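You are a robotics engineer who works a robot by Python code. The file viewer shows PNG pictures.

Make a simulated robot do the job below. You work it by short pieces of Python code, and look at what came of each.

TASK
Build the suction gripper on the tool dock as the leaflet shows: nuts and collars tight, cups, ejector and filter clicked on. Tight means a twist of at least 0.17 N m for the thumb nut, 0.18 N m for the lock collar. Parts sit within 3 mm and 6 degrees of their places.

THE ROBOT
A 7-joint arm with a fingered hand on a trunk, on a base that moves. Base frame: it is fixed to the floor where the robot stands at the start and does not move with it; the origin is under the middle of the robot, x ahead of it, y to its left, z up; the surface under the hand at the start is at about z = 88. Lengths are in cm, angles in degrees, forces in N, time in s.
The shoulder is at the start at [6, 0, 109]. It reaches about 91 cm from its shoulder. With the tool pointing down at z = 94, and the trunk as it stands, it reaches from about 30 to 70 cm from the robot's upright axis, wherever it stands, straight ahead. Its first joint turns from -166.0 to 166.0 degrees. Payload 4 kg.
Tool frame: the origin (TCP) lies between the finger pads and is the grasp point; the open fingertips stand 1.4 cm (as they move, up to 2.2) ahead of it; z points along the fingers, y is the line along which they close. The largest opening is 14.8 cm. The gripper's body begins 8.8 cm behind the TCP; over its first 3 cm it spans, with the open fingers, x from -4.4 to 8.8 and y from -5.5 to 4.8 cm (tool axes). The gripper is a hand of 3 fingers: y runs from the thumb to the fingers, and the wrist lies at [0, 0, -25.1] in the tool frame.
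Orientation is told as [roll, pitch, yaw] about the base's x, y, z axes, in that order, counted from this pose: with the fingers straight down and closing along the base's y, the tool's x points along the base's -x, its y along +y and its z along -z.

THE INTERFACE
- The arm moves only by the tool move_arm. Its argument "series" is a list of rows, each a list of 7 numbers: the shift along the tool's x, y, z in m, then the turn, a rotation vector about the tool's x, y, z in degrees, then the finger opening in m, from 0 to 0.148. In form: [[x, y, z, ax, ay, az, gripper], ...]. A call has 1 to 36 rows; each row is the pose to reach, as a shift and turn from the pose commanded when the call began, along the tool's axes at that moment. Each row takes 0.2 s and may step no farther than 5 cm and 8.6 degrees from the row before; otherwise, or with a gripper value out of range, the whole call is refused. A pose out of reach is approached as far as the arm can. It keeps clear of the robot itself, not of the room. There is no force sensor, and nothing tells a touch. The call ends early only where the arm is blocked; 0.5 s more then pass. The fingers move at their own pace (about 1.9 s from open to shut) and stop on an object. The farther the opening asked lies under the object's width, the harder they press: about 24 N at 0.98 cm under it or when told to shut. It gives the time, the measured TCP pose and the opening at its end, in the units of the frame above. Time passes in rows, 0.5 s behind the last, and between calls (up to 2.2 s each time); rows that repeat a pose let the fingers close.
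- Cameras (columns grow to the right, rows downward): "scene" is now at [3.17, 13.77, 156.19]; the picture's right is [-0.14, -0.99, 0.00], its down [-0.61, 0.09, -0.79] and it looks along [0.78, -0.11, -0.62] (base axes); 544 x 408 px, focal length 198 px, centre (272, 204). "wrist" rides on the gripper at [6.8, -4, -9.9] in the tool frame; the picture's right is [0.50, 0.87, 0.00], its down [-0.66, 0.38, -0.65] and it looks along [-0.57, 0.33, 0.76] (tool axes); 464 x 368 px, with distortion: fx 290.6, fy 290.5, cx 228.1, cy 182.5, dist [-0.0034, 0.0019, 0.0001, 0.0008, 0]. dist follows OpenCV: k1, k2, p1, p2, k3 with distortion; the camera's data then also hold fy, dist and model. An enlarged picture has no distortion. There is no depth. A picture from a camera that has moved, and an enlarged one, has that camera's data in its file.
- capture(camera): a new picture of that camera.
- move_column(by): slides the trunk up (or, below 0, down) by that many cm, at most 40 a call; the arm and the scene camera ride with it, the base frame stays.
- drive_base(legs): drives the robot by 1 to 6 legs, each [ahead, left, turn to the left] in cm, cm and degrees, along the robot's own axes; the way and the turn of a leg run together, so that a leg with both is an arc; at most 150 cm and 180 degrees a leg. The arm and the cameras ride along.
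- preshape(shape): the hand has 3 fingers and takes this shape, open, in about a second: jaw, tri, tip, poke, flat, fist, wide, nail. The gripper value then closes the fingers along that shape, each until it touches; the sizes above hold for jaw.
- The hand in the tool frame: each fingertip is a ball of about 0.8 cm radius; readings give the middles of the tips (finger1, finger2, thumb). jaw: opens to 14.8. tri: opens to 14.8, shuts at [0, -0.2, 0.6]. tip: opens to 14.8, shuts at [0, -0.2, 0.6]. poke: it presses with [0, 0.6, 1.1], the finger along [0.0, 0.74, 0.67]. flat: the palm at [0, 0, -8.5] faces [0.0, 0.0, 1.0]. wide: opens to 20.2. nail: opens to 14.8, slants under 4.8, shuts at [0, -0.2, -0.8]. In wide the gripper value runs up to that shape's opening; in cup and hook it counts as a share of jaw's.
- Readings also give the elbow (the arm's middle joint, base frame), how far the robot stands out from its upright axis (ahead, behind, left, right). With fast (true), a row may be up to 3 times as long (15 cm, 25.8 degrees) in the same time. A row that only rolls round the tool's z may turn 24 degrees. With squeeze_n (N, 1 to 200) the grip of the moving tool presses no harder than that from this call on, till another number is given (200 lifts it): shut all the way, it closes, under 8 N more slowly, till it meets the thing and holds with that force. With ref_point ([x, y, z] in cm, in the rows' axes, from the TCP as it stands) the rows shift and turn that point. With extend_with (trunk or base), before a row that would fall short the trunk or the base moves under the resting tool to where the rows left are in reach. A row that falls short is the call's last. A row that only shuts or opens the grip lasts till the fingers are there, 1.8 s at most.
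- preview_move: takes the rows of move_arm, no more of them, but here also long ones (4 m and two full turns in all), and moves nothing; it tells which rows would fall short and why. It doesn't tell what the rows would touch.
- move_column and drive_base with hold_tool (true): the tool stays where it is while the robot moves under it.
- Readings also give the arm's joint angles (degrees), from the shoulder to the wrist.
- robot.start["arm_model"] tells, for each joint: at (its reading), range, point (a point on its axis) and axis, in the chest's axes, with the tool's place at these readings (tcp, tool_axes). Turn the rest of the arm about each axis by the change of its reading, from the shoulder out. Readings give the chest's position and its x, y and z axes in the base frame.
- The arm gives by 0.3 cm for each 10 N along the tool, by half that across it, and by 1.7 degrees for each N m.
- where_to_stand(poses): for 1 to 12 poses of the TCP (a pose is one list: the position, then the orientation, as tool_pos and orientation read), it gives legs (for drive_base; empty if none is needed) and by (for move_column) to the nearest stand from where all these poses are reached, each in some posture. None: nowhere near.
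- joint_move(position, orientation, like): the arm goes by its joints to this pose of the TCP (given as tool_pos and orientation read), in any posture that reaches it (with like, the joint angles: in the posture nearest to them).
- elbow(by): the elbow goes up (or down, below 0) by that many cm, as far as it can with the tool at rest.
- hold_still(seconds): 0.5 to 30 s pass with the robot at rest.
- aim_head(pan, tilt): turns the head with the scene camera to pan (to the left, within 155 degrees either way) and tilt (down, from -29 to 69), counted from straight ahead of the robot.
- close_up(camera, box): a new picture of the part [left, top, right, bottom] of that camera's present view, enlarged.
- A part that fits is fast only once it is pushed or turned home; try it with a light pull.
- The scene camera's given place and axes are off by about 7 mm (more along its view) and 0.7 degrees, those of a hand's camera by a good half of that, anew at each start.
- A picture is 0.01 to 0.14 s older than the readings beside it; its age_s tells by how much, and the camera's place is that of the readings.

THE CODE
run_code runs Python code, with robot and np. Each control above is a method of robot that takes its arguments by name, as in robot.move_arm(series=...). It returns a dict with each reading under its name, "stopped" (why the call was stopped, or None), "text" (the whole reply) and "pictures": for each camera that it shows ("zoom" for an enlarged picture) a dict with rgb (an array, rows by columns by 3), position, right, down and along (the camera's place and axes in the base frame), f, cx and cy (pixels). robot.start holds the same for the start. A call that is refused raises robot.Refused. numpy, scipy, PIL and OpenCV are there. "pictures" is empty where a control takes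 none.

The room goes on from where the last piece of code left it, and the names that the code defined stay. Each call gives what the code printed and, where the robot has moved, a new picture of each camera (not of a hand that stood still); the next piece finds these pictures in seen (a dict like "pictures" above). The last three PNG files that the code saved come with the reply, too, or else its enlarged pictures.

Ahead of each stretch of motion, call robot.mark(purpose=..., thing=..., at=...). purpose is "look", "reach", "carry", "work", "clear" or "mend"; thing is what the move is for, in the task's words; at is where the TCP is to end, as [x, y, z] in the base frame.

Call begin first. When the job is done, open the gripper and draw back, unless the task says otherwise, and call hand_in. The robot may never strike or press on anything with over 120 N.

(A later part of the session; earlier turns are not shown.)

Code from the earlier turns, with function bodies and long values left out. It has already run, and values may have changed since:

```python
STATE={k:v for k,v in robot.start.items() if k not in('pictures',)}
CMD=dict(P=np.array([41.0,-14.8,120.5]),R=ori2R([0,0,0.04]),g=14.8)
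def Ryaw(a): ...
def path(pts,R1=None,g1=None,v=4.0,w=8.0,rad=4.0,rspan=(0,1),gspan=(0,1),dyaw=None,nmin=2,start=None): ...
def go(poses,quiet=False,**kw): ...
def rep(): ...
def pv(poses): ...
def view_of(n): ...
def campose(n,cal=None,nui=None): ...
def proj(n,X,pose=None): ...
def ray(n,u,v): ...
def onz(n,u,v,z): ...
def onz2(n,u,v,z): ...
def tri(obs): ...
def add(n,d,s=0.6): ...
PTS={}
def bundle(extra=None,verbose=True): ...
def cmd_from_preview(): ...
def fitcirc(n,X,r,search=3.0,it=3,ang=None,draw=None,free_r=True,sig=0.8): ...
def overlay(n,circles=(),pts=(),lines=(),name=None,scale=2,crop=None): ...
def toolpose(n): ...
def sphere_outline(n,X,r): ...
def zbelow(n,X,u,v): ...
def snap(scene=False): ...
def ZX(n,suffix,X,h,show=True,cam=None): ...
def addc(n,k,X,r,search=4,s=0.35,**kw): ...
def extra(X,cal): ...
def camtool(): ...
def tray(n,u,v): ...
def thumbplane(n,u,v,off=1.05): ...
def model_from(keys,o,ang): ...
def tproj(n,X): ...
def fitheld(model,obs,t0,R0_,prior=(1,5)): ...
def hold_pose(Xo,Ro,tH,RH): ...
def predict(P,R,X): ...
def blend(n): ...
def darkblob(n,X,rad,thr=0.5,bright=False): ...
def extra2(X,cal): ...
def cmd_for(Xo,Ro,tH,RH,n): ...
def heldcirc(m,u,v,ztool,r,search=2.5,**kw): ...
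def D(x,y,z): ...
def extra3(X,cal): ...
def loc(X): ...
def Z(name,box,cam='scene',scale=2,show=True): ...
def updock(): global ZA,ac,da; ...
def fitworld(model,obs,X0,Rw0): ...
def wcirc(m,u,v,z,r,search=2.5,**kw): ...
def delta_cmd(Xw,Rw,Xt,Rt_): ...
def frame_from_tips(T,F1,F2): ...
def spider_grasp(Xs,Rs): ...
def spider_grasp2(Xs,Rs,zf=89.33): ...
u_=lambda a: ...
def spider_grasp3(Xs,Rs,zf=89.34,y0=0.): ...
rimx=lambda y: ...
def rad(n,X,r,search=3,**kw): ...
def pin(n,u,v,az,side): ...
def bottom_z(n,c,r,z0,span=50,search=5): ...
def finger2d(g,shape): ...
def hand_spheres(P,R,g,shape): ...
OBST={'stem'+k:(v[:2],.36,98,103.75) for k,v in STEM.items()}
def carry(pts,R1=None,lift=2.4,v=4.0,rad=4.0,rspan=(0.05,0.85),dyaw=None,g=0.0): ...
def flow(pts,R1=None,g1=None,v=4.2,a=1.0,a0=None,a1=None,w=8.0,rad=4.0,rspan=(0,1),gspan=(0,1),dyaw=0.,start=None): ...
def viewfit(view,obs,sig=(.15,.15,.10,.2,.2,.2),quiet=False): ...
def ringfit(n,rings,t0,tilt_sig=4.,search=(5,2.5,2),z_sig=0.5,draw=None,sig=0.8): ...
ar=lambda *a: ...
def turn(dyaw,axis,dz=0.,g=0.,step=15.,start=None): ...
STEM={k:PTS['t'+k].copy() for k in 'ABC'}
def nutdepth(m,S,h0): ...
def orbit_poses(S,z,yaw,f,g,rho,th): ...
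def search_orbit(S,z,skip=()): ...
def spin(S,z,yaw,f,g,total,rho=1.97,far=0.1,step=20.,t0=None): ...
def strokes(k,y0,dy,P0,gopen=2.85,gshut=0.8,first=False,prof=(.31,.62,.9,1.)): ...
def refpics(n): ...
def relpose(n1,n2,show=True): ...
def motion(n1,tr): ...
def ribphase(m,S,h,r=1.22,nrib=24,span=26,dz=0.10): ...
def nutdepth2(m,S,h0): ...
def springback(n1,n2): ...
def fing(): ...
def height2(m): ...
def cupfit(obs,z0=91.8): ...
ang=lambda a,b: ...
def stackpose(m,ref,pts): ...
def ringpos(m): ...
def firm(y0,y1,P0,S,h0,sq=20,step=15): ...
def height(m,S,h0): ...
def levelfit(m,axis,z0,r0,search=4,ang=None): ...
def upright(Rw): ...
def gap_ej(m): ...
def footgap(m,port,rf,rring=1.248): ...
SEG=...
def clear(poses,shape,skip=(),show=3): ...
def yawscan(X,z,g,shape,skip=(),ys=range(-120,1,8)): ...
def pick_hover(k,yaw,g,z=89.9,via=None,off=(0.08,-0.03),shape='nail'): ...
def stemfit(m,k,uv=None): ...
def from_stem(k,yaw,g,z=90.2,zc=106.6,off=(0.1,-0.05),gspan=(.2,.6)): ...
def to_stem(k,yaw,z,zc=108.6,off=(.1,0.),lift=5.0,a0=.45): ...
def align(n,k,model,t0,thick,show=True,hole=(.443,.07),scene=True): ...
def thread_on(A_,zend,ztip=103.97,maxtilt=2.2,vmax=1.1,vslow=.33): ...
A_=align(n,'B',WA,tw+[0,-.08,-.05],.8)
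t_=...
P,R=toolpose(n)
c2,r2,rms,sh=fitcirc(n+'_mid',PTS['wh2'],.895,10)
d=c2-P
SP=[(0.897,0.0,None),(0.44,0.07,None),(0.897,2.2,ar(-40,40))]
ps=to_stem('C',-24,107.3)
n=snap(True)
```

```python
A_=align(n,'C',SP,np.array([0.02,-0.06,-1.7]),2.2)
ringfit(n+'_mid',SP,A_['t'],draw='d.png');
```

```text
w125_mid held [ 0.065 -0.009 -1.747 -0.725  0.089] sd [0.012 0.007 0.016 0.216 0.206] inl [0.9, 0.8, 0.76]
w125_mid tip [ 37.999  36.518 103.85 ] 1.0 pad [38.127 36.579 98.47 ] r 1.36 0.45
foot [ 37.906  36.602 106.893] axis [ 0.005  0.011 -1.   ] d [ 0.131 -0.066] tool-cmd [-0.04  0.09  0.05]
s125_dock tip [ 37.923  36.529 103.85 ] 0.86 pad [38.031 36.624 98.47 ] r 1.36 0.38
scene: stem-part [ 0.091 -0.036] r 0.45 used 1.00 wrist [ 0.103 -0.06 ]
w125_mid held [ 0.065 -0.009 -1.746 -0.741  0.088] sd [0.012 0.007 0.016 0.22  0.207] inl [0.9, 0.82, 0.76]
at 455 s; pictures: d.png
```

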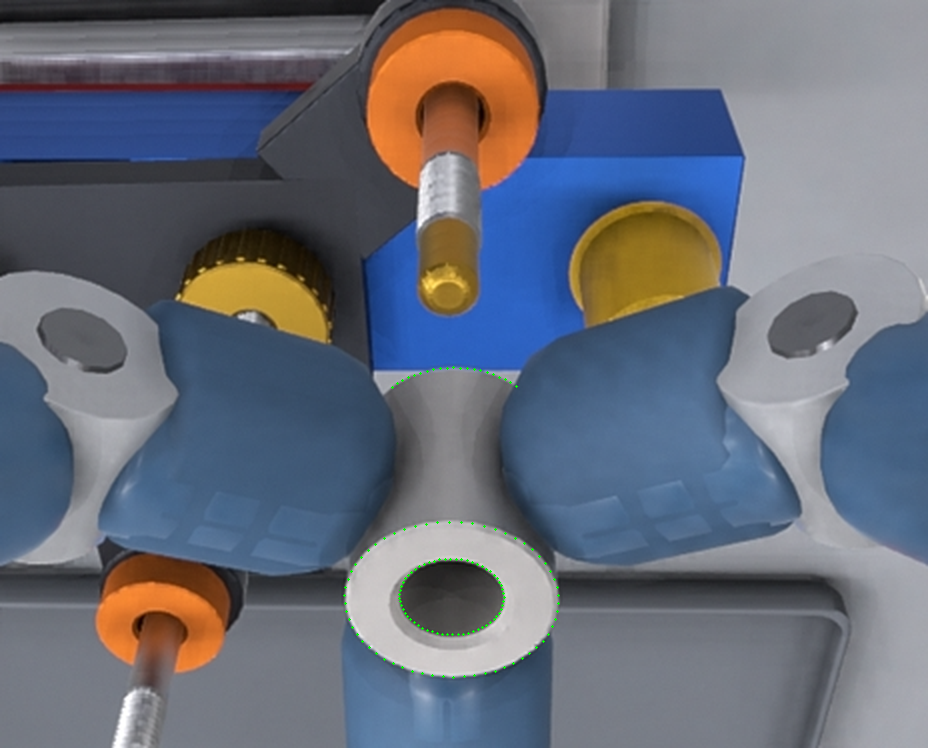

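```python
def align(n,k,model,t0,thick,show=True,hole=(.443,.07),scene=True):
    m=n+'_mid'; t,Rr=ringfit(m,model,t0,search=(10,5,2.5,2),draw='d.png' if show else None); tip,pad=stemfit(m,k)
    P,R=toolpose(n); foot=P+R@(t+Rr@[0,0,thick]); top=P+R@t; Rw=R@Rr; tgt=tip[:2].copy()
    if scene:
        s='s'+n[1:]+'_dock'; ts,_=stemfit(s,k); ws,rr,rms,sh=fitcirc(s,top-[0,0,hole[1]]+np.r_[ts[:2]-tip[:2],0],hole[0],5); print('scene: stem-part',(ts-ws)[:2].round(3),'r %.2f used %.2f'%(rr,sh),'wrist',(tip-top)[:2].round(3))
        e=(ts-ws)[:2]-(tip-top)[:2]
        if sh>.6 and np.linalg.norm(e)<.12: tgt+=.35*e
    print('foot',foot.round(3),'axis',(Rw@[0,0,1]).round(3),'d',(tgt-foot[:2]).round(3),'tool-cmd',(P-CMD['P']).round(2))
    return dict(t=t,Rr=Rr,foot=foot,Rw=Rw,tgt=tgt)
A_=align(n,'C',SP,A_['t'],2.2,show=False)
ps=thread_on(A_,99.36); print(len(ps),[round(p[0][2],2) for p in ps],clear(ps,'nail',skip=('stemC',)))
go(ps)
n=snap(True); blend(n); Z(n+'_mid',[130,90,330,248.6],'wrist'); ZX('s'+n[1:],'dock',STEM['C']-[0,0,3],20)
t,Rr=ringfit(n+'_mid',SP[:2],A_['t'],z_sig=.3)
```

```text
w125_mid held [ 0.067 -0.01  -1.749 -0.734  0.078] sd [0.013 0.007 0.017 0.221 0.212] inl [0.87, 0.87, 0.76]
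w125_mid tip [ 37.999  36.518 103.85 ] 1.0 pad [38.127 36.579 98.47 ] r 1.36 0.45
s125_dock tip [ 37.923  36.529 103.85 ] 0.86 pad [38.031 36.624 98.47 ] r 1.36 0.38
scene: stem-part [ 0.092 -0.035] r 0.45 used 1.00 wrist [ 0.106 -0.059]
foot [ 37.905  36.602 106.895] axis [ 0.005  0.011 -1.   ] d [ 0.089 -0.075] tool-cmd [-0.04  0.09  0.05]
14 [np.float64(106.95), np.float64(106.25), np.float64(105.2), np.float64(104.59), np.float64(104.26), np.float64(103.93), np.float64(103.6), np.float64(103.05), np.float64(102.22), np.float64(101.33), np.float64(100.64), np.float64(100.15), np.float64(99.86), np.float64(99.76)] [('washC', (0.41, 13)), ('filter', (1.13, 13)), ('nutL', (1.65, 13))]
t 458.3 pos [37.96, 36.46, 99.82] err [-0.13  0.07  0.06] ori [0.0, -0.2, -24.0] cmd [  0.   0. -24.] open 1.28 
  tips [[1.3, 0.59, -0.89], [-1.14, 0.67, -0.91], [-0.05, -1.38, -0.89]] q [-52.3, 22.3, 1.2, 112.5, -0.8, 45.3, -12.0] chest [7.06, 2.99, 115.42]
w126 tool [37.972 36.646 99.948] -cmd [-0.118  0.252  0.184] rot [ 0.063  0.019 -0.009]
w126_mid held [ 0.065 -0.028 -1.702  0.694  0.122] sd [0.018 0.01  0.022 0.296 0.311] inl [0.92, 0.33]
at 458 s; pictures: scene, wrist, w126_mid.png, s126_dock.png
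```

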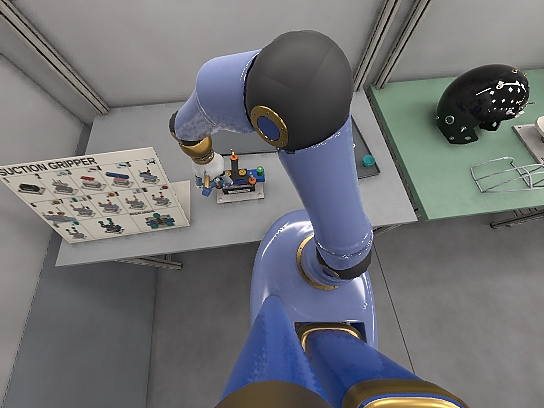

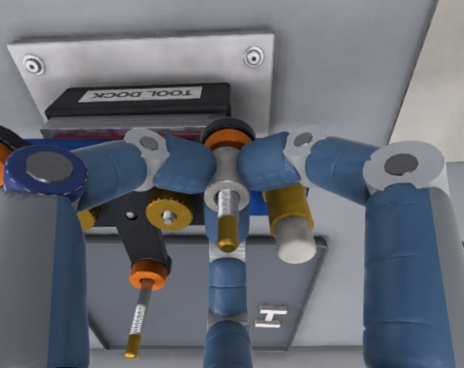

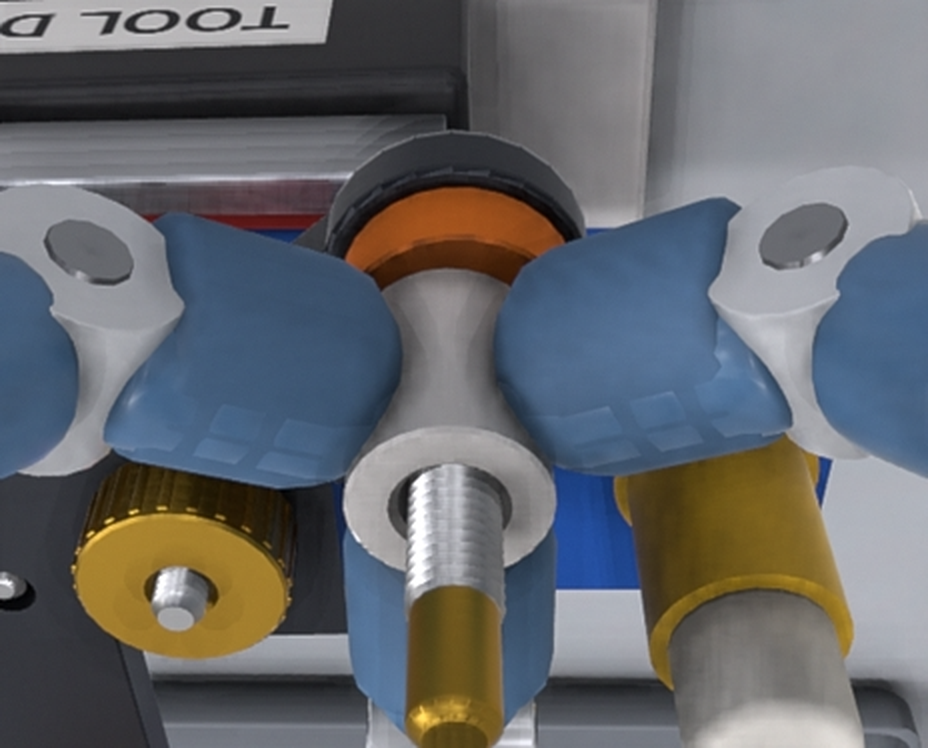

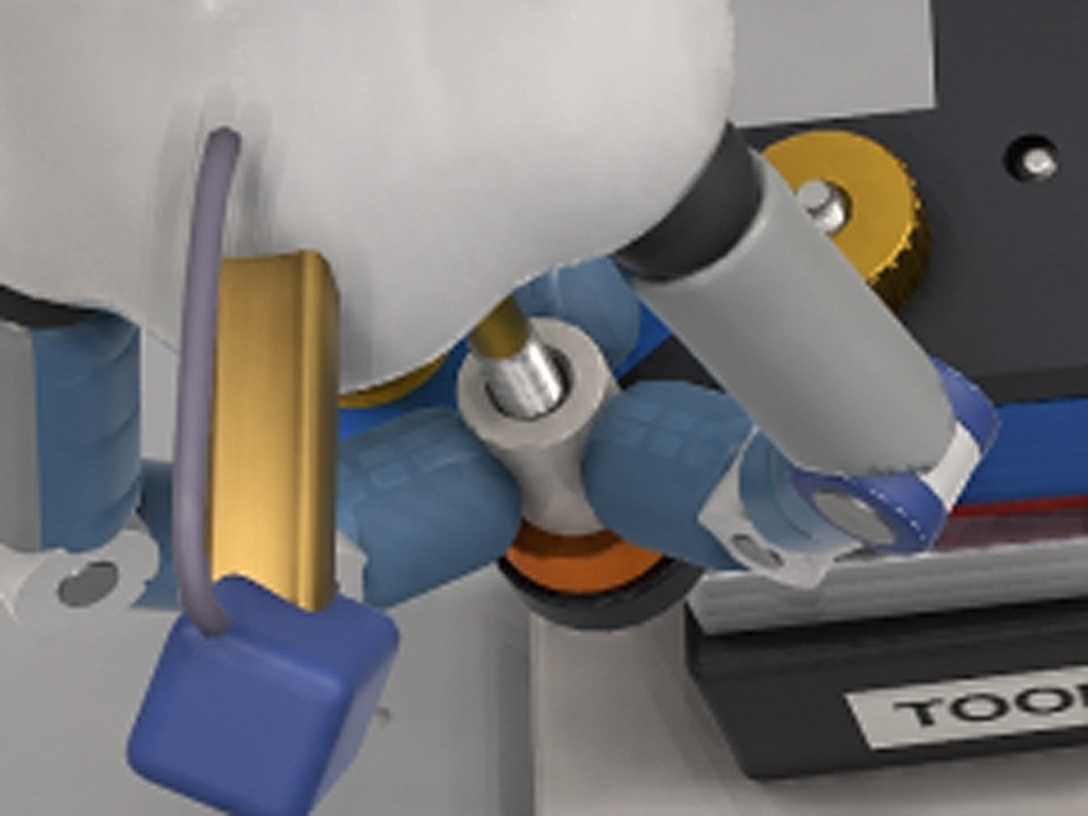

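```python
OBST['spC']=(STEM['C'][:2].copy(),.9,99.2,101.47)
print(SEG)
ps=[(CMD['P'].copy(),CMD['R'],3.0)]
ps2=from_stem('wh1',-16,2.9,z=89.08,off=(.11,-.05),gspan=(0,.01))
ps2=[(p,R,3.0) for p,R,g in ps2]
print(len(ps2),clear(ps+ps2,'nail',skip=('wh1',),show=5))
yawscan(PTS['wh1'],89.08,3.0,'nail',skip=('wh1',),ys=range(-40,17,8))
```

```text
{'rimN': ([40.3, 4.9], [47.9, -25.2]), 'rimL': ([40.3, 5.38], [72.6, 13.37]), 'rimR': ([47.9, -25.26], [80.4, -17.33]), 'rimF': ([72.6, 13.37], [80.4, -17.33])}
24 [('spC', (0.38, 0)), ('washC', (0.72, 0)), ('stemC', (0.9, 0)), ('filter', (1.24, 1)), ('nutL', (1.37, 0))]
-40:1.19 -32:1.71 -24:1.99 -16:1.68 -8:1.44 0:1.28 8:1.19 16:1.17
at 458 s; pictures: none, as the robot has not moved
```

```python
robot.mark(purpose='clear',thing='spacer',at=[38.1,36.4,106.6])
go([(CMD['P'].copy(),CMD['R'],3.0)],quiet=True)
X=PTS['wh1']; robot.mark(purpose='reach',thing='spacer',at=[X[0],X[1],89.1])
go(from_stem('wh1',-24,3.0,z=89.08,off=(.11,-.05)))
n=snap(True); blend(n); Z(n+'_mid',[130,90,330,248.6],'wrist'); ZX('s'+n[1:],'dock',STEM['C']-[0,0,3],20)
t,Rr=ringfit(n+'_mid',SP,np.array([0,0,-1.62]),search=(14,6,2.5,2),z_sig=.3)
```

```text
t 464.8 pos [60.59, -15.43, 89.07] err [-0.04  0.16 -0.01] ori [0.0, -0.1, -24.0] cmd [  0.   0. -24.] open 2.84 
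  tips [[2.04, 1.11, -0.84], [-2.0, 1.06, -0.76], [0.04, -2.27, -0.85]] q [11.5, 47.1, -14.0, 92.4, 15.2, 42.4, -98.5] chest [7.08, 2.99, 115.39]
w127 tool [ 60.455 -15.556  89.137] -cmd [-0.172  0.034  0.057] rot [ 0.025 -0.119  0.027]
w127_mid held [-0.009 -0.047 -1.661  0.079  0.342] sd [0.011 0.006 0.013 0.179 0.167] inl [0.92, 0.75, 1.0]
at 465 s; pictures: scene, wrist, w127_mid.png, s127_dock.png
```

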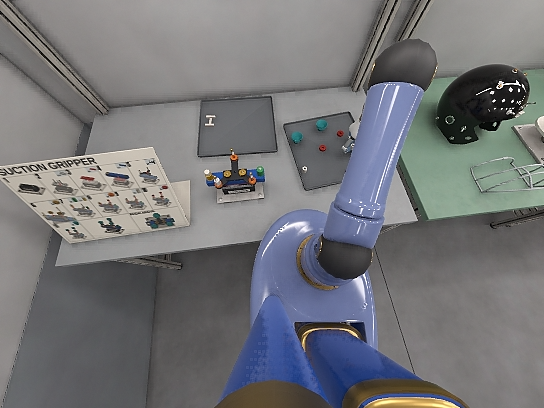

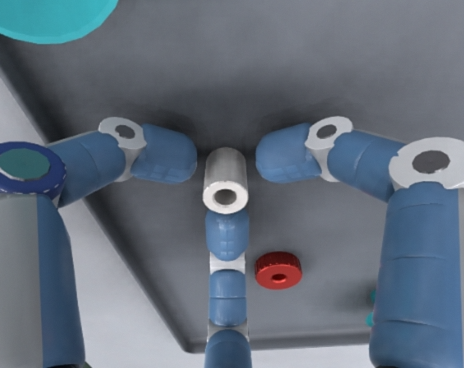

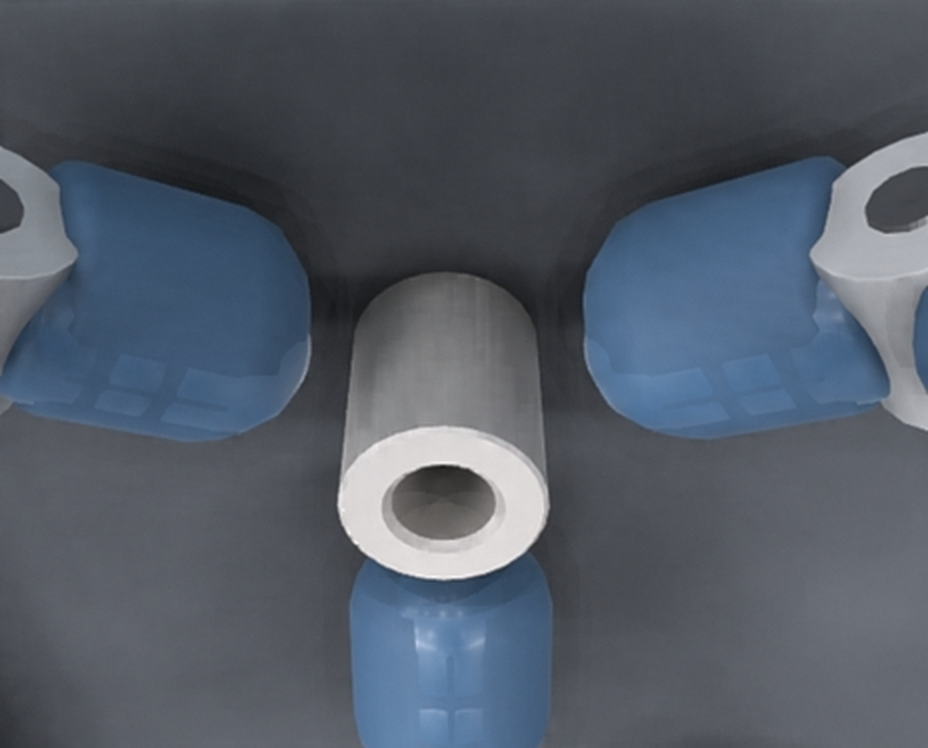

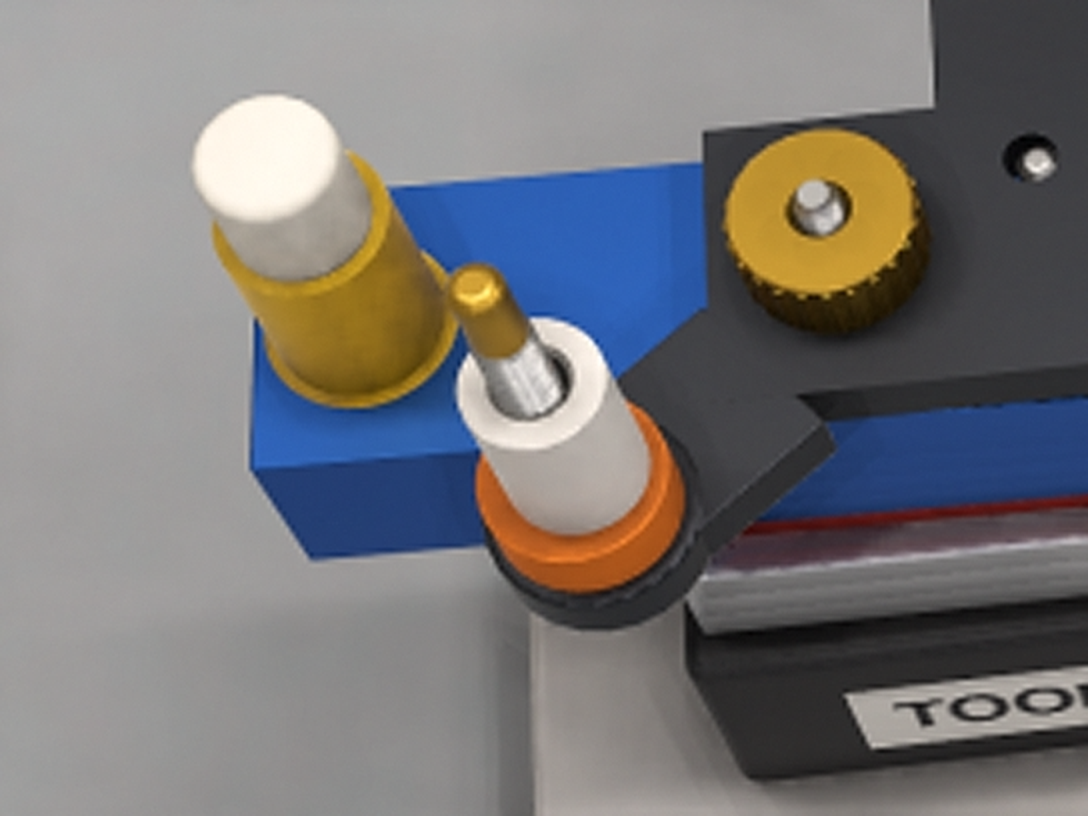

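```python
go([(CMD['P'].copy(),CMD['R'],0.)],squeeze_n=6,quiet=True); print(STATE['opening'])
OBST.pop('wh1')
robot.mark(purpose='carry',thing='spacer',at=[48.5,32.0,99.8])
ps=to_stem('A',-24,107.3,off=(.17,-.06)); print(len(ps),clear(ps[4:],'nail'))
go(ps)
n=snap(True); blend(n); Z(n+'_mid',[130,70,330,228.6],'wrist',show=False); ZX('s'+n[1:],'dock',STEM['A'],20)
A_=align(n,'A',SP,np.array([0.04,-0.03,-1.73]),2.2)
```

```text
1.48
21 [('stemA', (3.29, 16)), ('cup3', (5.66, 0)), ('colC', (7.0, 0))]
t 470.5 pos [48.54, 32.02, 107.42] err [-0.05  0.04  0.12] ori [-0.1, -0.1, -24.0] cmd [  0.   0. -24.] open 1.47 
  tips [[1.17, 0.68, -0.93], [-1.26, 0.62, -0.91], [-0.06, -1.57, -0.77]] q [-44.1, 21.9, -6.1, 97.8, 2.5, 60.5, -28.7] chest [7.06, 3.04, 115.32]
w128 tool [ 48.616  32.134 107.399] -cmd [0.031 0.157 0.099] rot [-0.079 -0.    -0.065]
w128_mid held [ 0.006 -0.141 -1.773 -1.203  0.739] sd [0.012 0.006 0.014 0.201 0.195] inl [0.93, 0.8, 0.95]
w128_mid tip [ 48.468  32.037 103.85 ] 0.86 pad [48.482 32.018 98.47 ] r 1.38 0.45
s128_dock tip [ 48.432  32.055 103.85 ] 1.0 pad [48.563 32.101 98.47 ] r 1.35 0.42
scene: stem-part [-0.034  0.158] r 0.45 used 1.00 wrist [-0.05   0.134]
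foot [ 48.512  31.954 106.929] axis [-0.003  0.023 -1.   ] d [-0.038  0.092] tool-cmd [-0.    0.05  0.05]
at 471 s; pictures: scene, wrist, s128_dock.png, d.png
```

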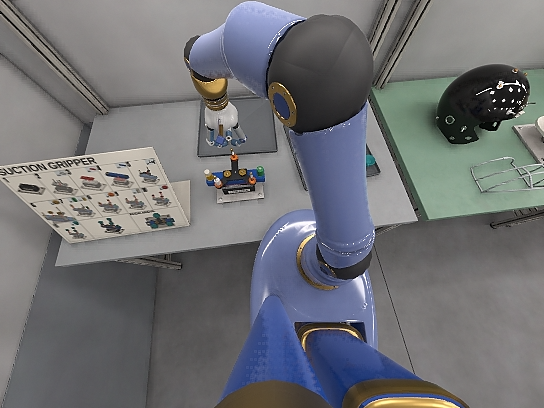

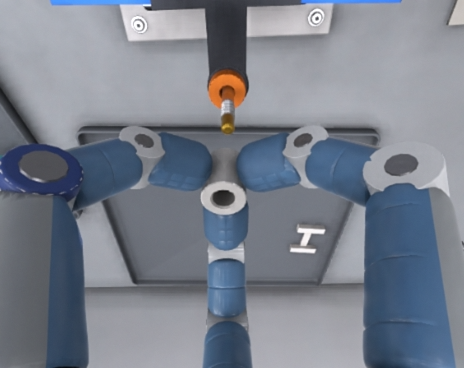

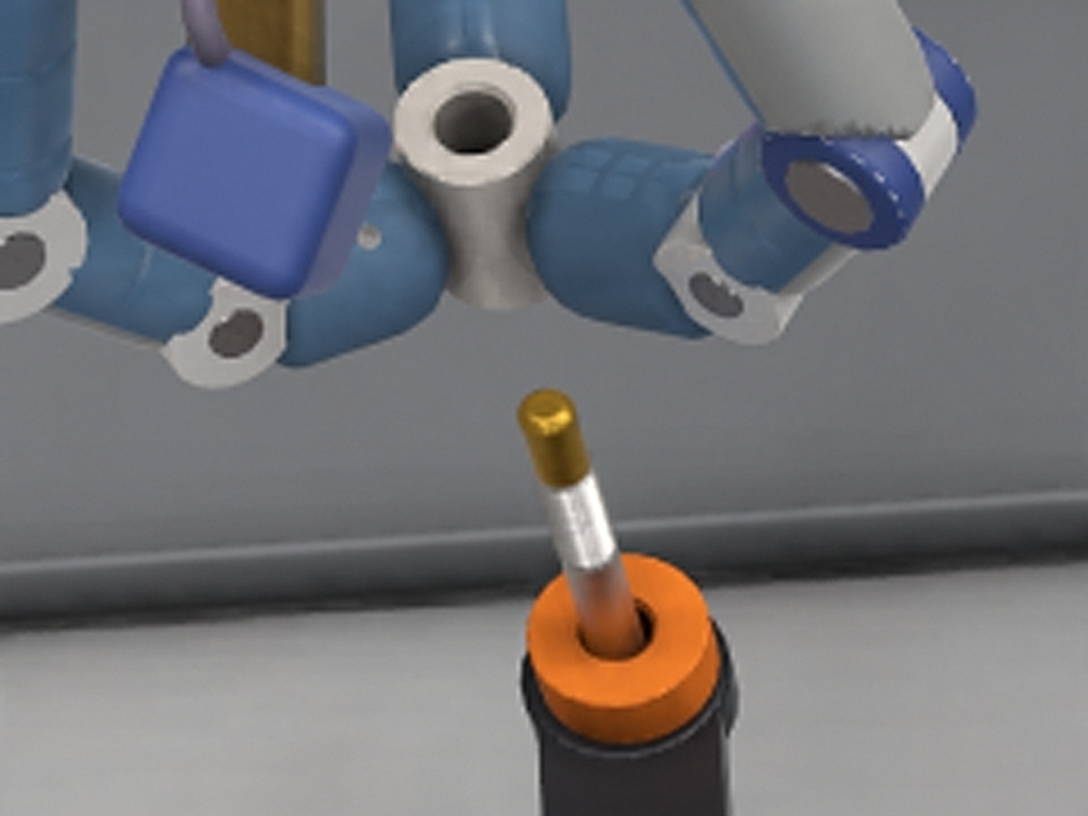

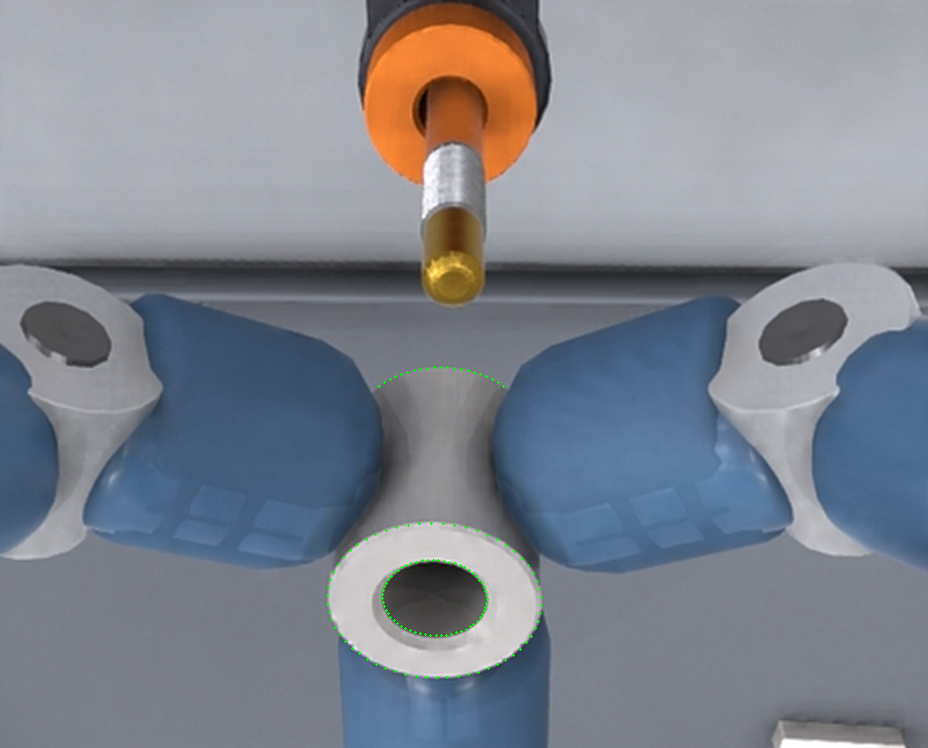

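```python
ps=thread_on(A_,99.36,maxtilt=1.0); print(len(ps),clear(ps,'nail',skip=('stemA',)))
go(ps)
n=snap(True); blend(n); Z(n+'_mid',[130,90,330,248.6],'wrist')
t,Rr=ringfit(n+'_mid',SP[:2],A_['t'],z_sig=.3)
OBST['spA']=(STEM['A'][:2].copy(),.9,99.2,101.47)
for z in (89.2,89.35,89.5):
    for g in (2.6,3.0): print(z,g,end=' '); yawscan(PTS['wh3'],z,g,'nail',skip=('wh3',),ys=range(-32,41,8))
```

```text
14 [('washA', (0.36, 13)), ('nutR', (3.44, 13)), ('nutL', (3.49, 13))]
t 473.4 pos [48.48, 32.17, 99.82] err [-0.07  0.09  0.09] ori [-0.9, -0.4, -24.1] cmd [ -1.15  -0.69 -23.99] open 1.34 
  tips [[1.21, 0.54, -0.88], [-1.26, 0.6, -0.94], [0.01, -1.48, -0.93]] q [-44.0, 28.4, -5.3, 102.4, 2.2, 50.0, -28.0] chest [7.05, 3.03, 115.32]
w129 tool [48.441 32.262 99.881] -cmd [-0.105  0.185  0.15 ] rot [ 0.356  0.143 -0.112]
w129_mid held [-0.002 -0.141 -1.75  -0.951  0.266] sd [0.018 0.01  0.022 0.308 0.354] inl [0.87, 0.52]
89.2 2.6 -32:-0.55 -24:-0.55 -16:-0.52 -8:-0.43 0:-0.34 8:-0.21 16:-0.12 24:-0.29 32:-0.36 40:-0.49
89.2 3.0 -32:-0.55 -24:-0.55 -16:-0.55 -8:-0.52 0:-0.39 8:-0.28 16:-0.19 24:-0.34 32:-0.47 40:-0.55
89.35 2.6 -32:-0.40 -24:-0.40 -16:-0.38 -8:-0.31 0:-0.19 8:-0.09 16:-0.01 24:-0.15 32:-0.26 40:-0.36
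89.35 3.0 -32:-0.40 -24:-0.40 -16:-0.40 -8:-0.38 0:-0.28 8:-0.14 16:-0.07 24:-0.20 32:-0.34 40:-0.40
89.5 2.6 -32:-0.25 -24:-0.25 -16:-0.24 -8:-0.18 0:-0.07 8:0.04 16:0.11 24:-0.01 32:-0.14 40:-0.22
89.5 3.0 -32:-0.25 -24:-0.25 -16:-0.25 -8:-0.23 0:-0.15 8:-0.00 16:0.06 24:-0.09 32:-0.21 40:-0.25
at 473 s; pictures: scene, wrist, w129_mid.png
```

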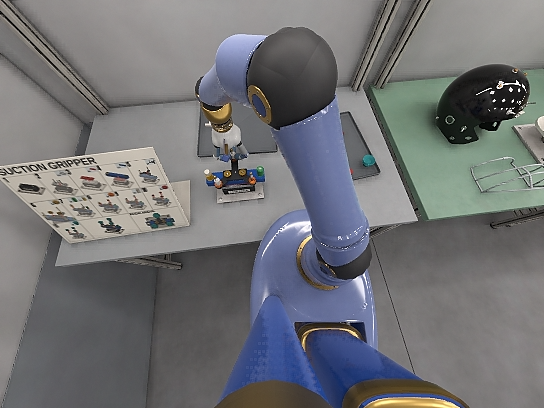

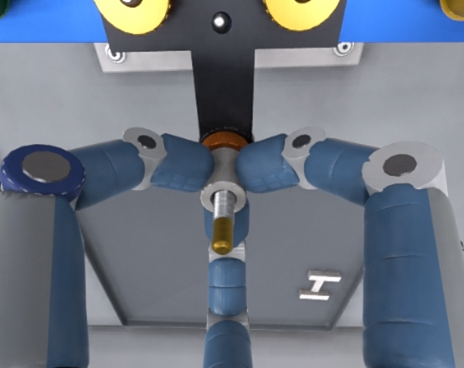

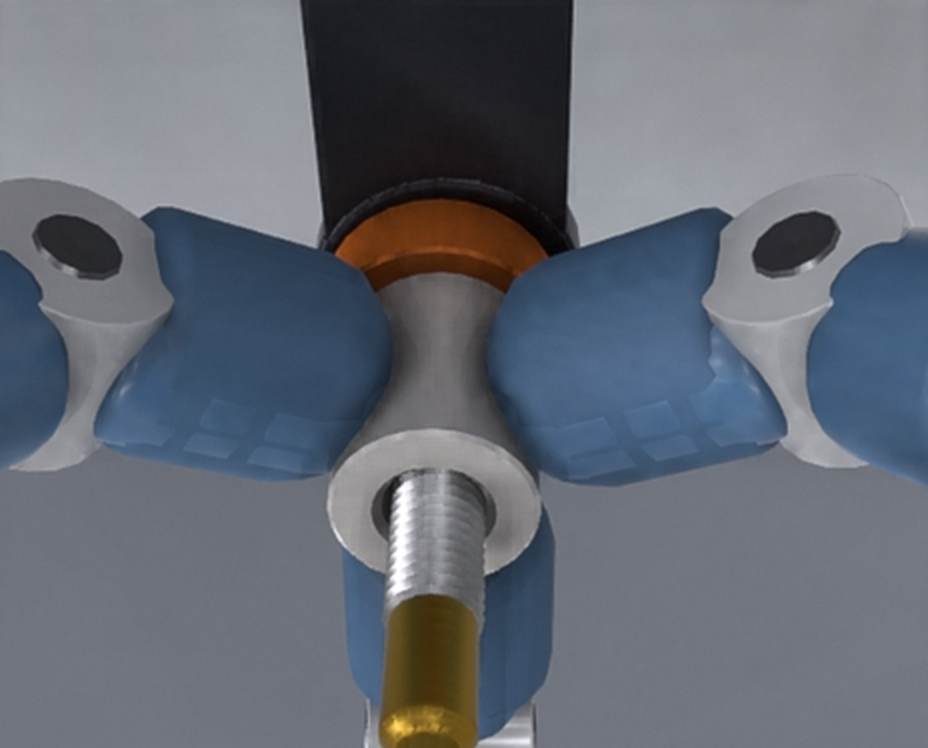

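```python
robot.mark(purpose='clear',thing='spacer',at=[48.5,32.1,106.6])
go([(CMD['P'].copy(),CMD['R'],2.8)],quiet=True)
X=PTS['wh3']; robot.mark(purpose='reach',thing='spacer',at=[X[0],X[1],89.4])
ps=from_stem('wh3',16,2.6,z=90.3,off=(.11,-.1)); print(len(ps),clear(ps,'nail',skip=('wh3',),show=5))
go(ps)
n=snap(True); blend(n); Z(n+'_mid',[110,60,350,250.3],'wrist'); ZX('s'+n[1:],'dock',STEM['A']-[0,0,3],20)
t,Rr=ringfit(n+'_mid',SP,np.array([0,0,-0.42]),search=(14,6,2.5,2),z_sig=.3)
```

```text
17 [('spA', (0.35, 0)), ('rimL', (0.85, 16)), ('stemA', (0.87, 1)), ('washA', (1.08, 0)), ('nutR', (3.19, 0))]
t 478.7 pos [49.31, 5.32, 90.25] err [ 0.02  0.03 -0.05] ori [0.1, 0.0, 16.0] cmd [ 0.  0. 16.] open 2.46 
  tips [[1.85, 1.07, -0.81], [-1.81, 1.0, -0.79], [0.04, -2.13, -0.85]] q [-9.4, 28.7, -6.6, 126.5, 7.5, 25.3, -109.3] chest [7.05, 3.03, 115.34]
w130 tool [49.187  5.375 90.362] -cmd [-0.099  0.082  0.062] rot [0.088 0.067 0.079]
w130_mid held [ 0.067  0.025 -0.441  0.251  0.163] sd [0.013 0.007 0.019 0.235 0.188] inl [0.97, 0.95, 1.0]
at 479 s; pictures: scene, wrist, w130_mid.png, s130_dock.png
```

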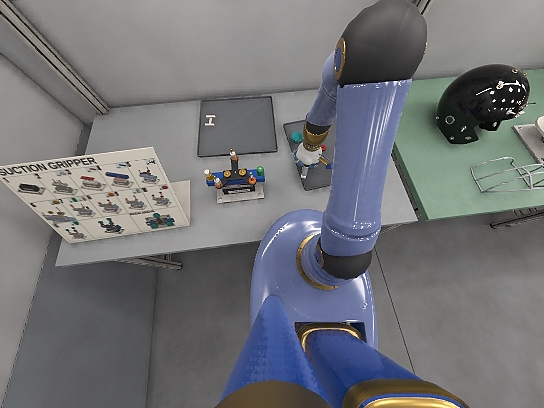

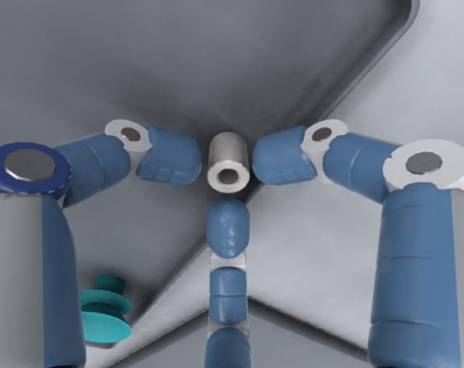

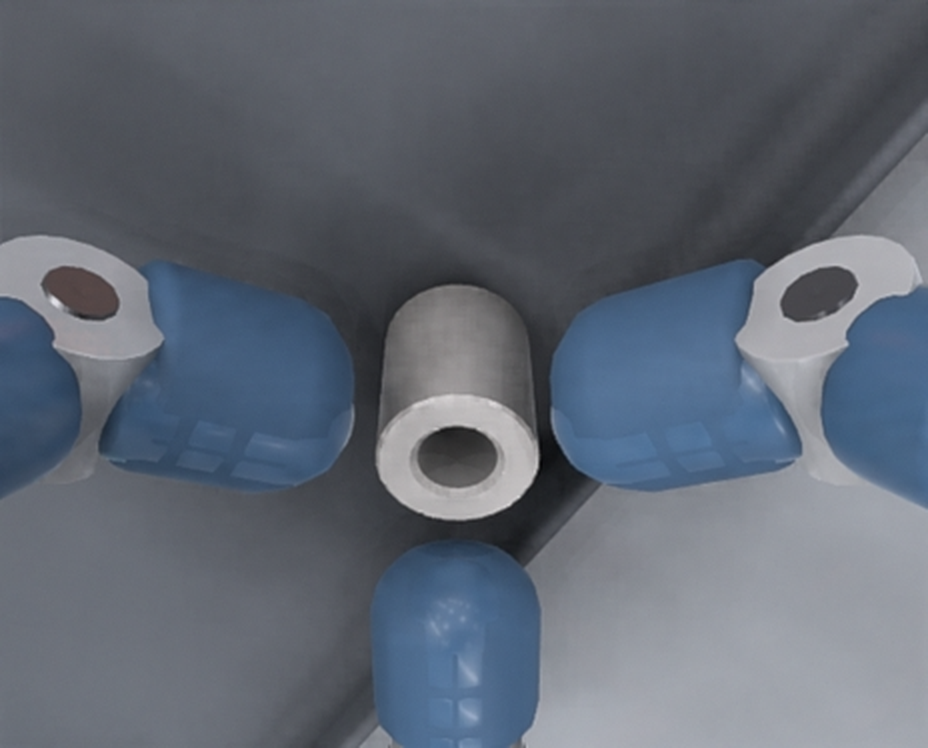

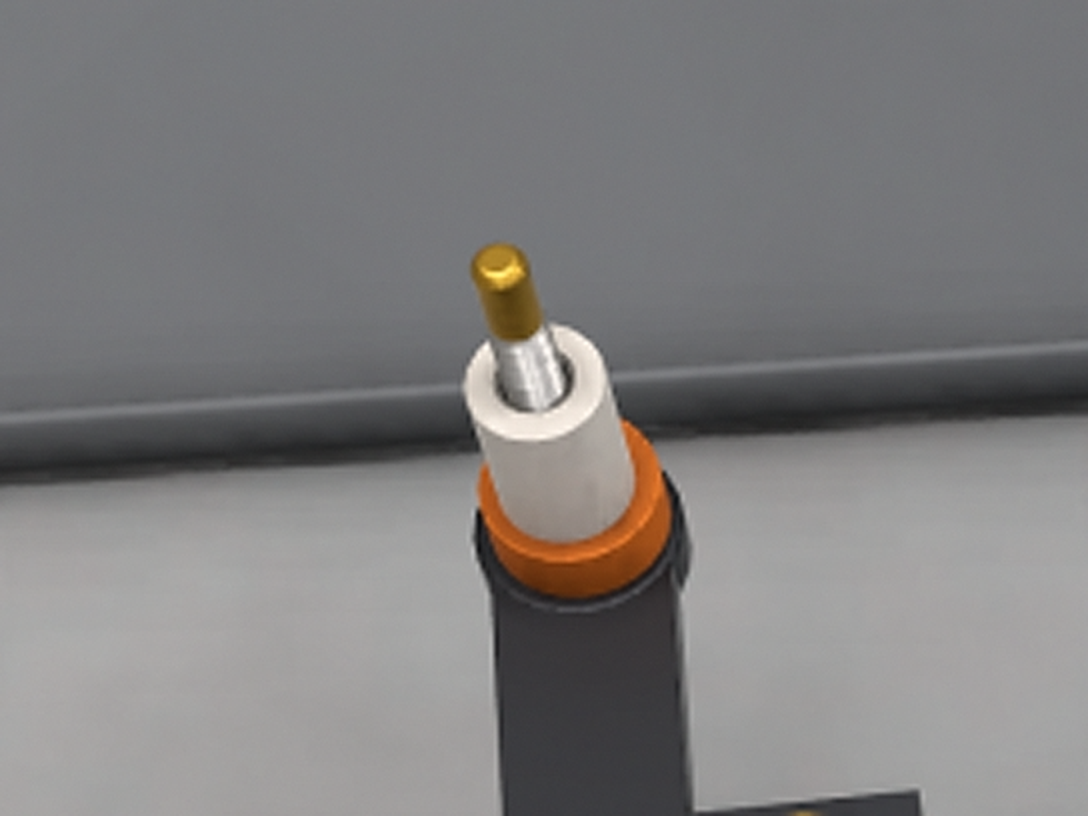

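```python
yawscan(STEM['B'],100.1,3.0,'nail',skip=('stemB','washB'),ys=range(-32,25,8))
P=CMD['P']+CMD['R']@np.array([.04,.04,0]); 
go([(np.r_[P[:2],z],CMD['R'],2.5) for z in (89.9,89.55,89.38)]+[(np.r_[P[:2],89.38],CMD['R'],2.5),(np.r_[P[:2],89.38],CMD['R'],0.)],squeeze_n=6)
OBST.pop('wh3')
robot.mark(purpose='carry',thing='spacer',at=[39.4,25.2,100.1])
ps=to_stem('B',-8,107.5,off=(.17,-.04),lift=7,zc=108.8); print(len(ps),clear(ps[3:],'nail'))
print([np.round(p[0],1).tolist() for p in ps])
```

```text
-32:0.45 -24:0.92 -16:1.34 -8:1.11 0:0.95 8:0.86 16:0.40 24:-0.07
t 480.6 pos [49.13, 5.28, 89.38] err [-0.11 -0.04  0.  ] ori [0.1, 0.0, 16.0] cmd [ 0.  0. 16.] open 1.56 
  tips [[1.16, 0.73, -0.95], [-1.27, 0.68, -0.88], [-0.02, -1.56, -0.93]] q [-9.0, 30.1, -6.1, 126.6, 7.7, 23.7, -109.4] chest [7.05, 3.03, 115.34]
15 [('stemB', (3.49, 11)), ('rimL', (3.64, 0)), ('ejector', (6.72, 11))]
[[49.2, 5.3, 89.6], [49.2, 5.3, 90.3], [49.2, 5.3, 91.4], [49.2, 5.3, 93.1], [49.2, 5.5, 95.7], [48.6, 6.6, 99.0], [47.7, 8.3, 102.7], [46.6, 10.7, 105.9], [45.0, 14.0, 107.8], [43.1, 17.7, 108.4], [41.5, 20.9, 108.6], [40.4, 23.2, 108.7], [39.7, 24.6, 108.7], [39.5, 25.2, 107.9], [39.4, 25.2, 107.5]]
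at 481 s; pictures: scene, wrist
```

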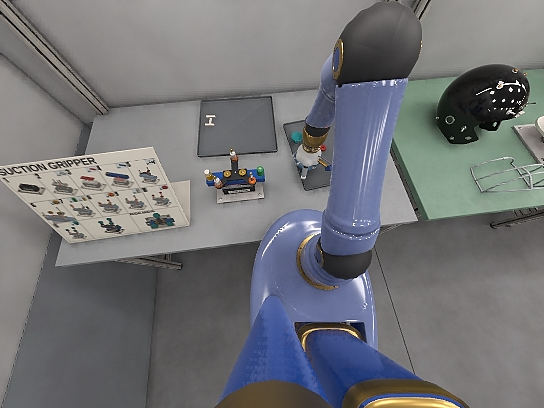

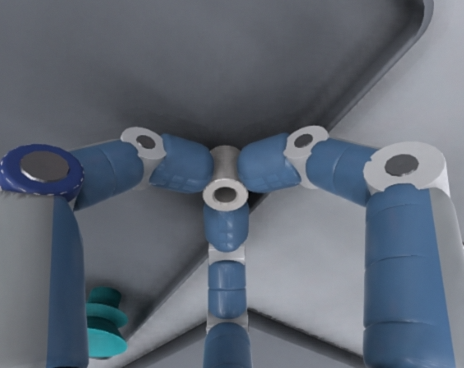

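```python
go(to_stem('B',-16,107.5,off=(.17,-.04),lift=7,zc=108.6))
n=snap(True); blend(n); Z(n+'_mid',[130,70,330,228.6],'wrist',show=False); ZX('s'+n[1:],'dock',STEM['B'],20)
A_=align(n,'B',SP,np.array([0.04,-0.03,-1.43]),2.2)
```

```text
t 484.0 pos [39.4, 25.3, 107.49] err [-0.05  0.14 -0.01] ori [0.0, 0.1, -16.1] cmd [  0.   0. -16.] open 1.47 
  tips [[1.16, 0.73, -0.95], [-1.27, 0.68, -0.88], [-0.02, -1.56, -0.93]] q [-36.2, 4.2, 4.0, 121.7, -0.2, 54.2, -33.5] chest [7.05, 3.04, 115.34]
w131 tool [ 39.305  25.402 107.579] -cmd [-0.141  0.239  0.079] rot [ 0.169  0.121 -0.068]
w131_mid held [-0.02  -0.052 -1.478 -0.893 -0.528] sd [0.012 0.006 0.015 0.207 0.207] inl [0.9, 0.85, 0.62]
w131_mid tip [ 39.338  25.179 103.85 ] 1.0 pad [39.519 25.358 98.47 ] r 1.48 0.47
s131_dock tip [ 39.276  25.203 103.85 ] 0 pad [39.374 25.259 98.47 ] r 1.31 0.42
scene: stem-part [-0.071  0.028] r 0.46 used 0.36 wrist [-0.068 -0.021]
foot [ 39.432  25.23  106.796] axis [ 0.012  0.014 -1.   ] d [-0.094 -0.05 ] tool-cmd [-0.05  0.09  0.02]
at 484 s; pictures: scene, wrist, s131_dock.png, d.png
```

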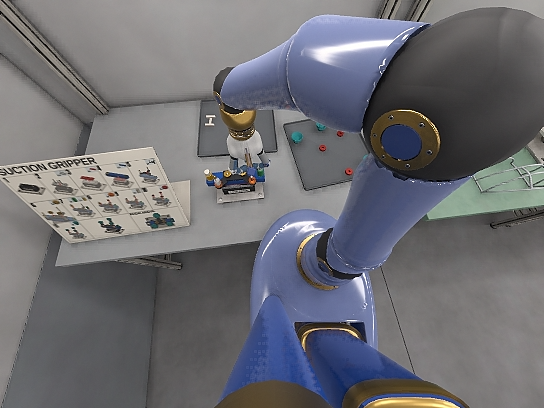

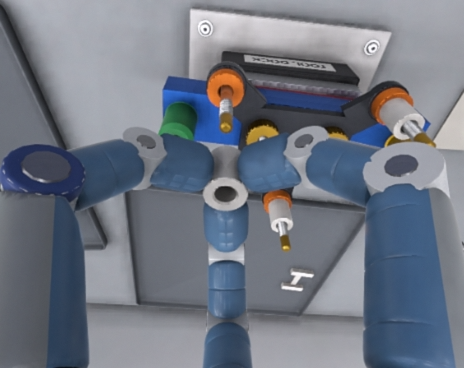

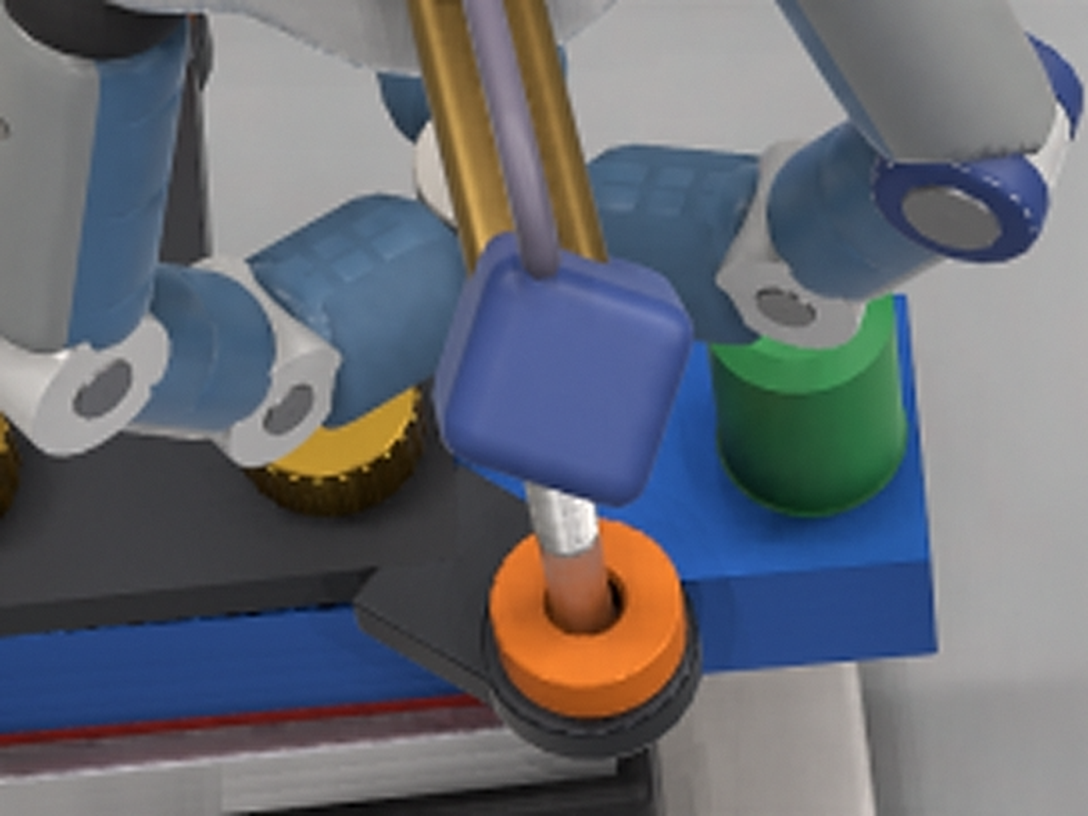

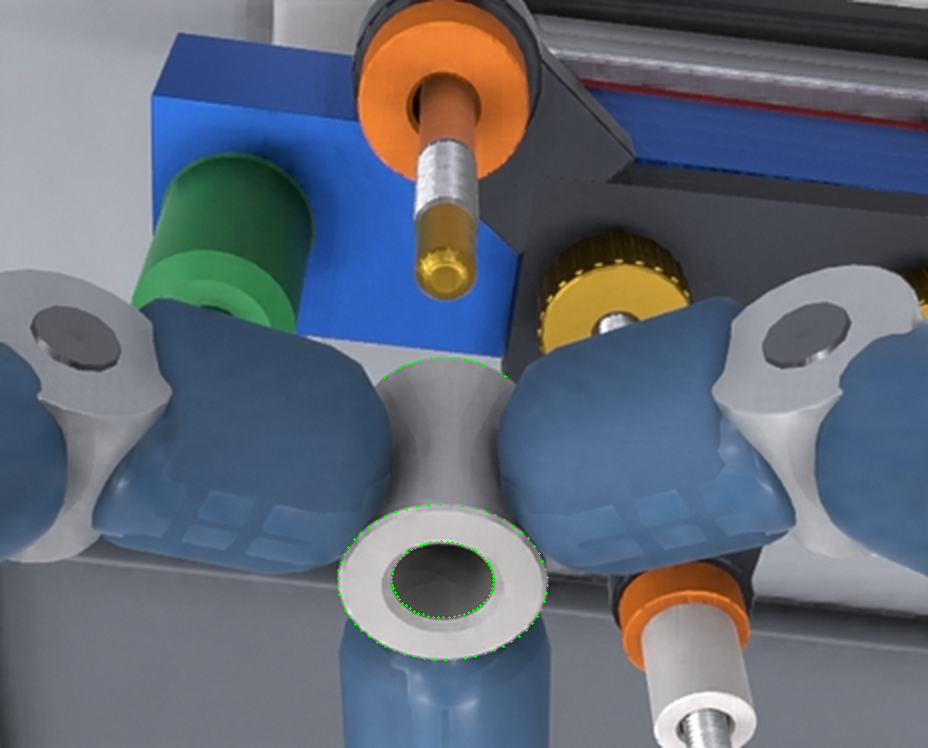

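```python
ps=thread_on(A_,99.36,maxtilt=1.5); print(len(ps),clear(ps,'nail',skip=('stemB',)))
go(ps)
n=snap(True); blend(n); Z(n+'_mid',[130,90,330,248.6],'wrist')
t,Rr=ringfit(n+'_mid',SP[:2],A_['t'],z_sig=.3)
OBST['spB']=(STEM['B'][:2].copy(),.9,99.2,101.47)
for c in ('colA','colB','colC'):
    print(c,end=' '); yawscan(PTS[c],88.3,4.0,'nail',skip=(c,),ys=range(-64,81,8))
```

```text
14 [('washB', (0.71, 13)), ('ejector', (1.19, 13)), ('nutR', (1.75, 13))]
t 487.1 pos [39.24, 25.24, 100.12] err [-0.11  0.13  0.06] ori [0.0, 0.1, -16.1] cmd [  0.   0. -16.] open 1.32 
  tips [[1.13, 0.62, -0.88], [-1.27, 0.68, -0.88], [-0.03, -1.35, -0.88]] q [-36.1, 12.1, 4.3, 127.6, -1.2, 40.5, -32.7] chest [7.04, 3.03, 115.35]
w132 tool [ 39.187  25.346 100.226] -cmd [-0.165  0.233  0.161] rot [ 0.104  0.059 -0.102]
w132_mid held [-0.022 -0.041 -1.438  0.257 -0.093] sd [0.024 0.013 0.029 0.435 0.405] inl [0.67, 0.3]
colA -64:-1.05 -56:-0.91 -48:-0.85 -40:-0.81 -32:-0.63 -24:-0.30 -16:0.21 -8:-0.28 0:-0.62 8:-0.80 16:-0.85 24:-0.91 32:-1.05 40:-1.05 48:-1.05 56:-1.05 64:-0.91 72:-0.85 80:-0.81
colB -64:2.54 -56:2.48 -48:1.92 -40:1.54 -32:1.38 -24:1.45 -16:1.76 -8:2.27 0:2.91 8:3.65 16:3.17 24:2.63 32:2.27 40:2.13 48:2.22 56:2.54 64:2.48 72:1.92 80:1.54
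colC -64:0.22 -56:0.80 -48:1.50 -40:2.27 -32:3.06 -24:3.18 -16:2.79 -8:2.49 0:2.28 8:1.60 16:0.89 24:0.29 32:-0.12 40:-0.28 48:-0.16 56:0.22 64:0.80 72:1.50 80:2.27
at 487 s; pictures: scene, wrist, w132_mid.png
```

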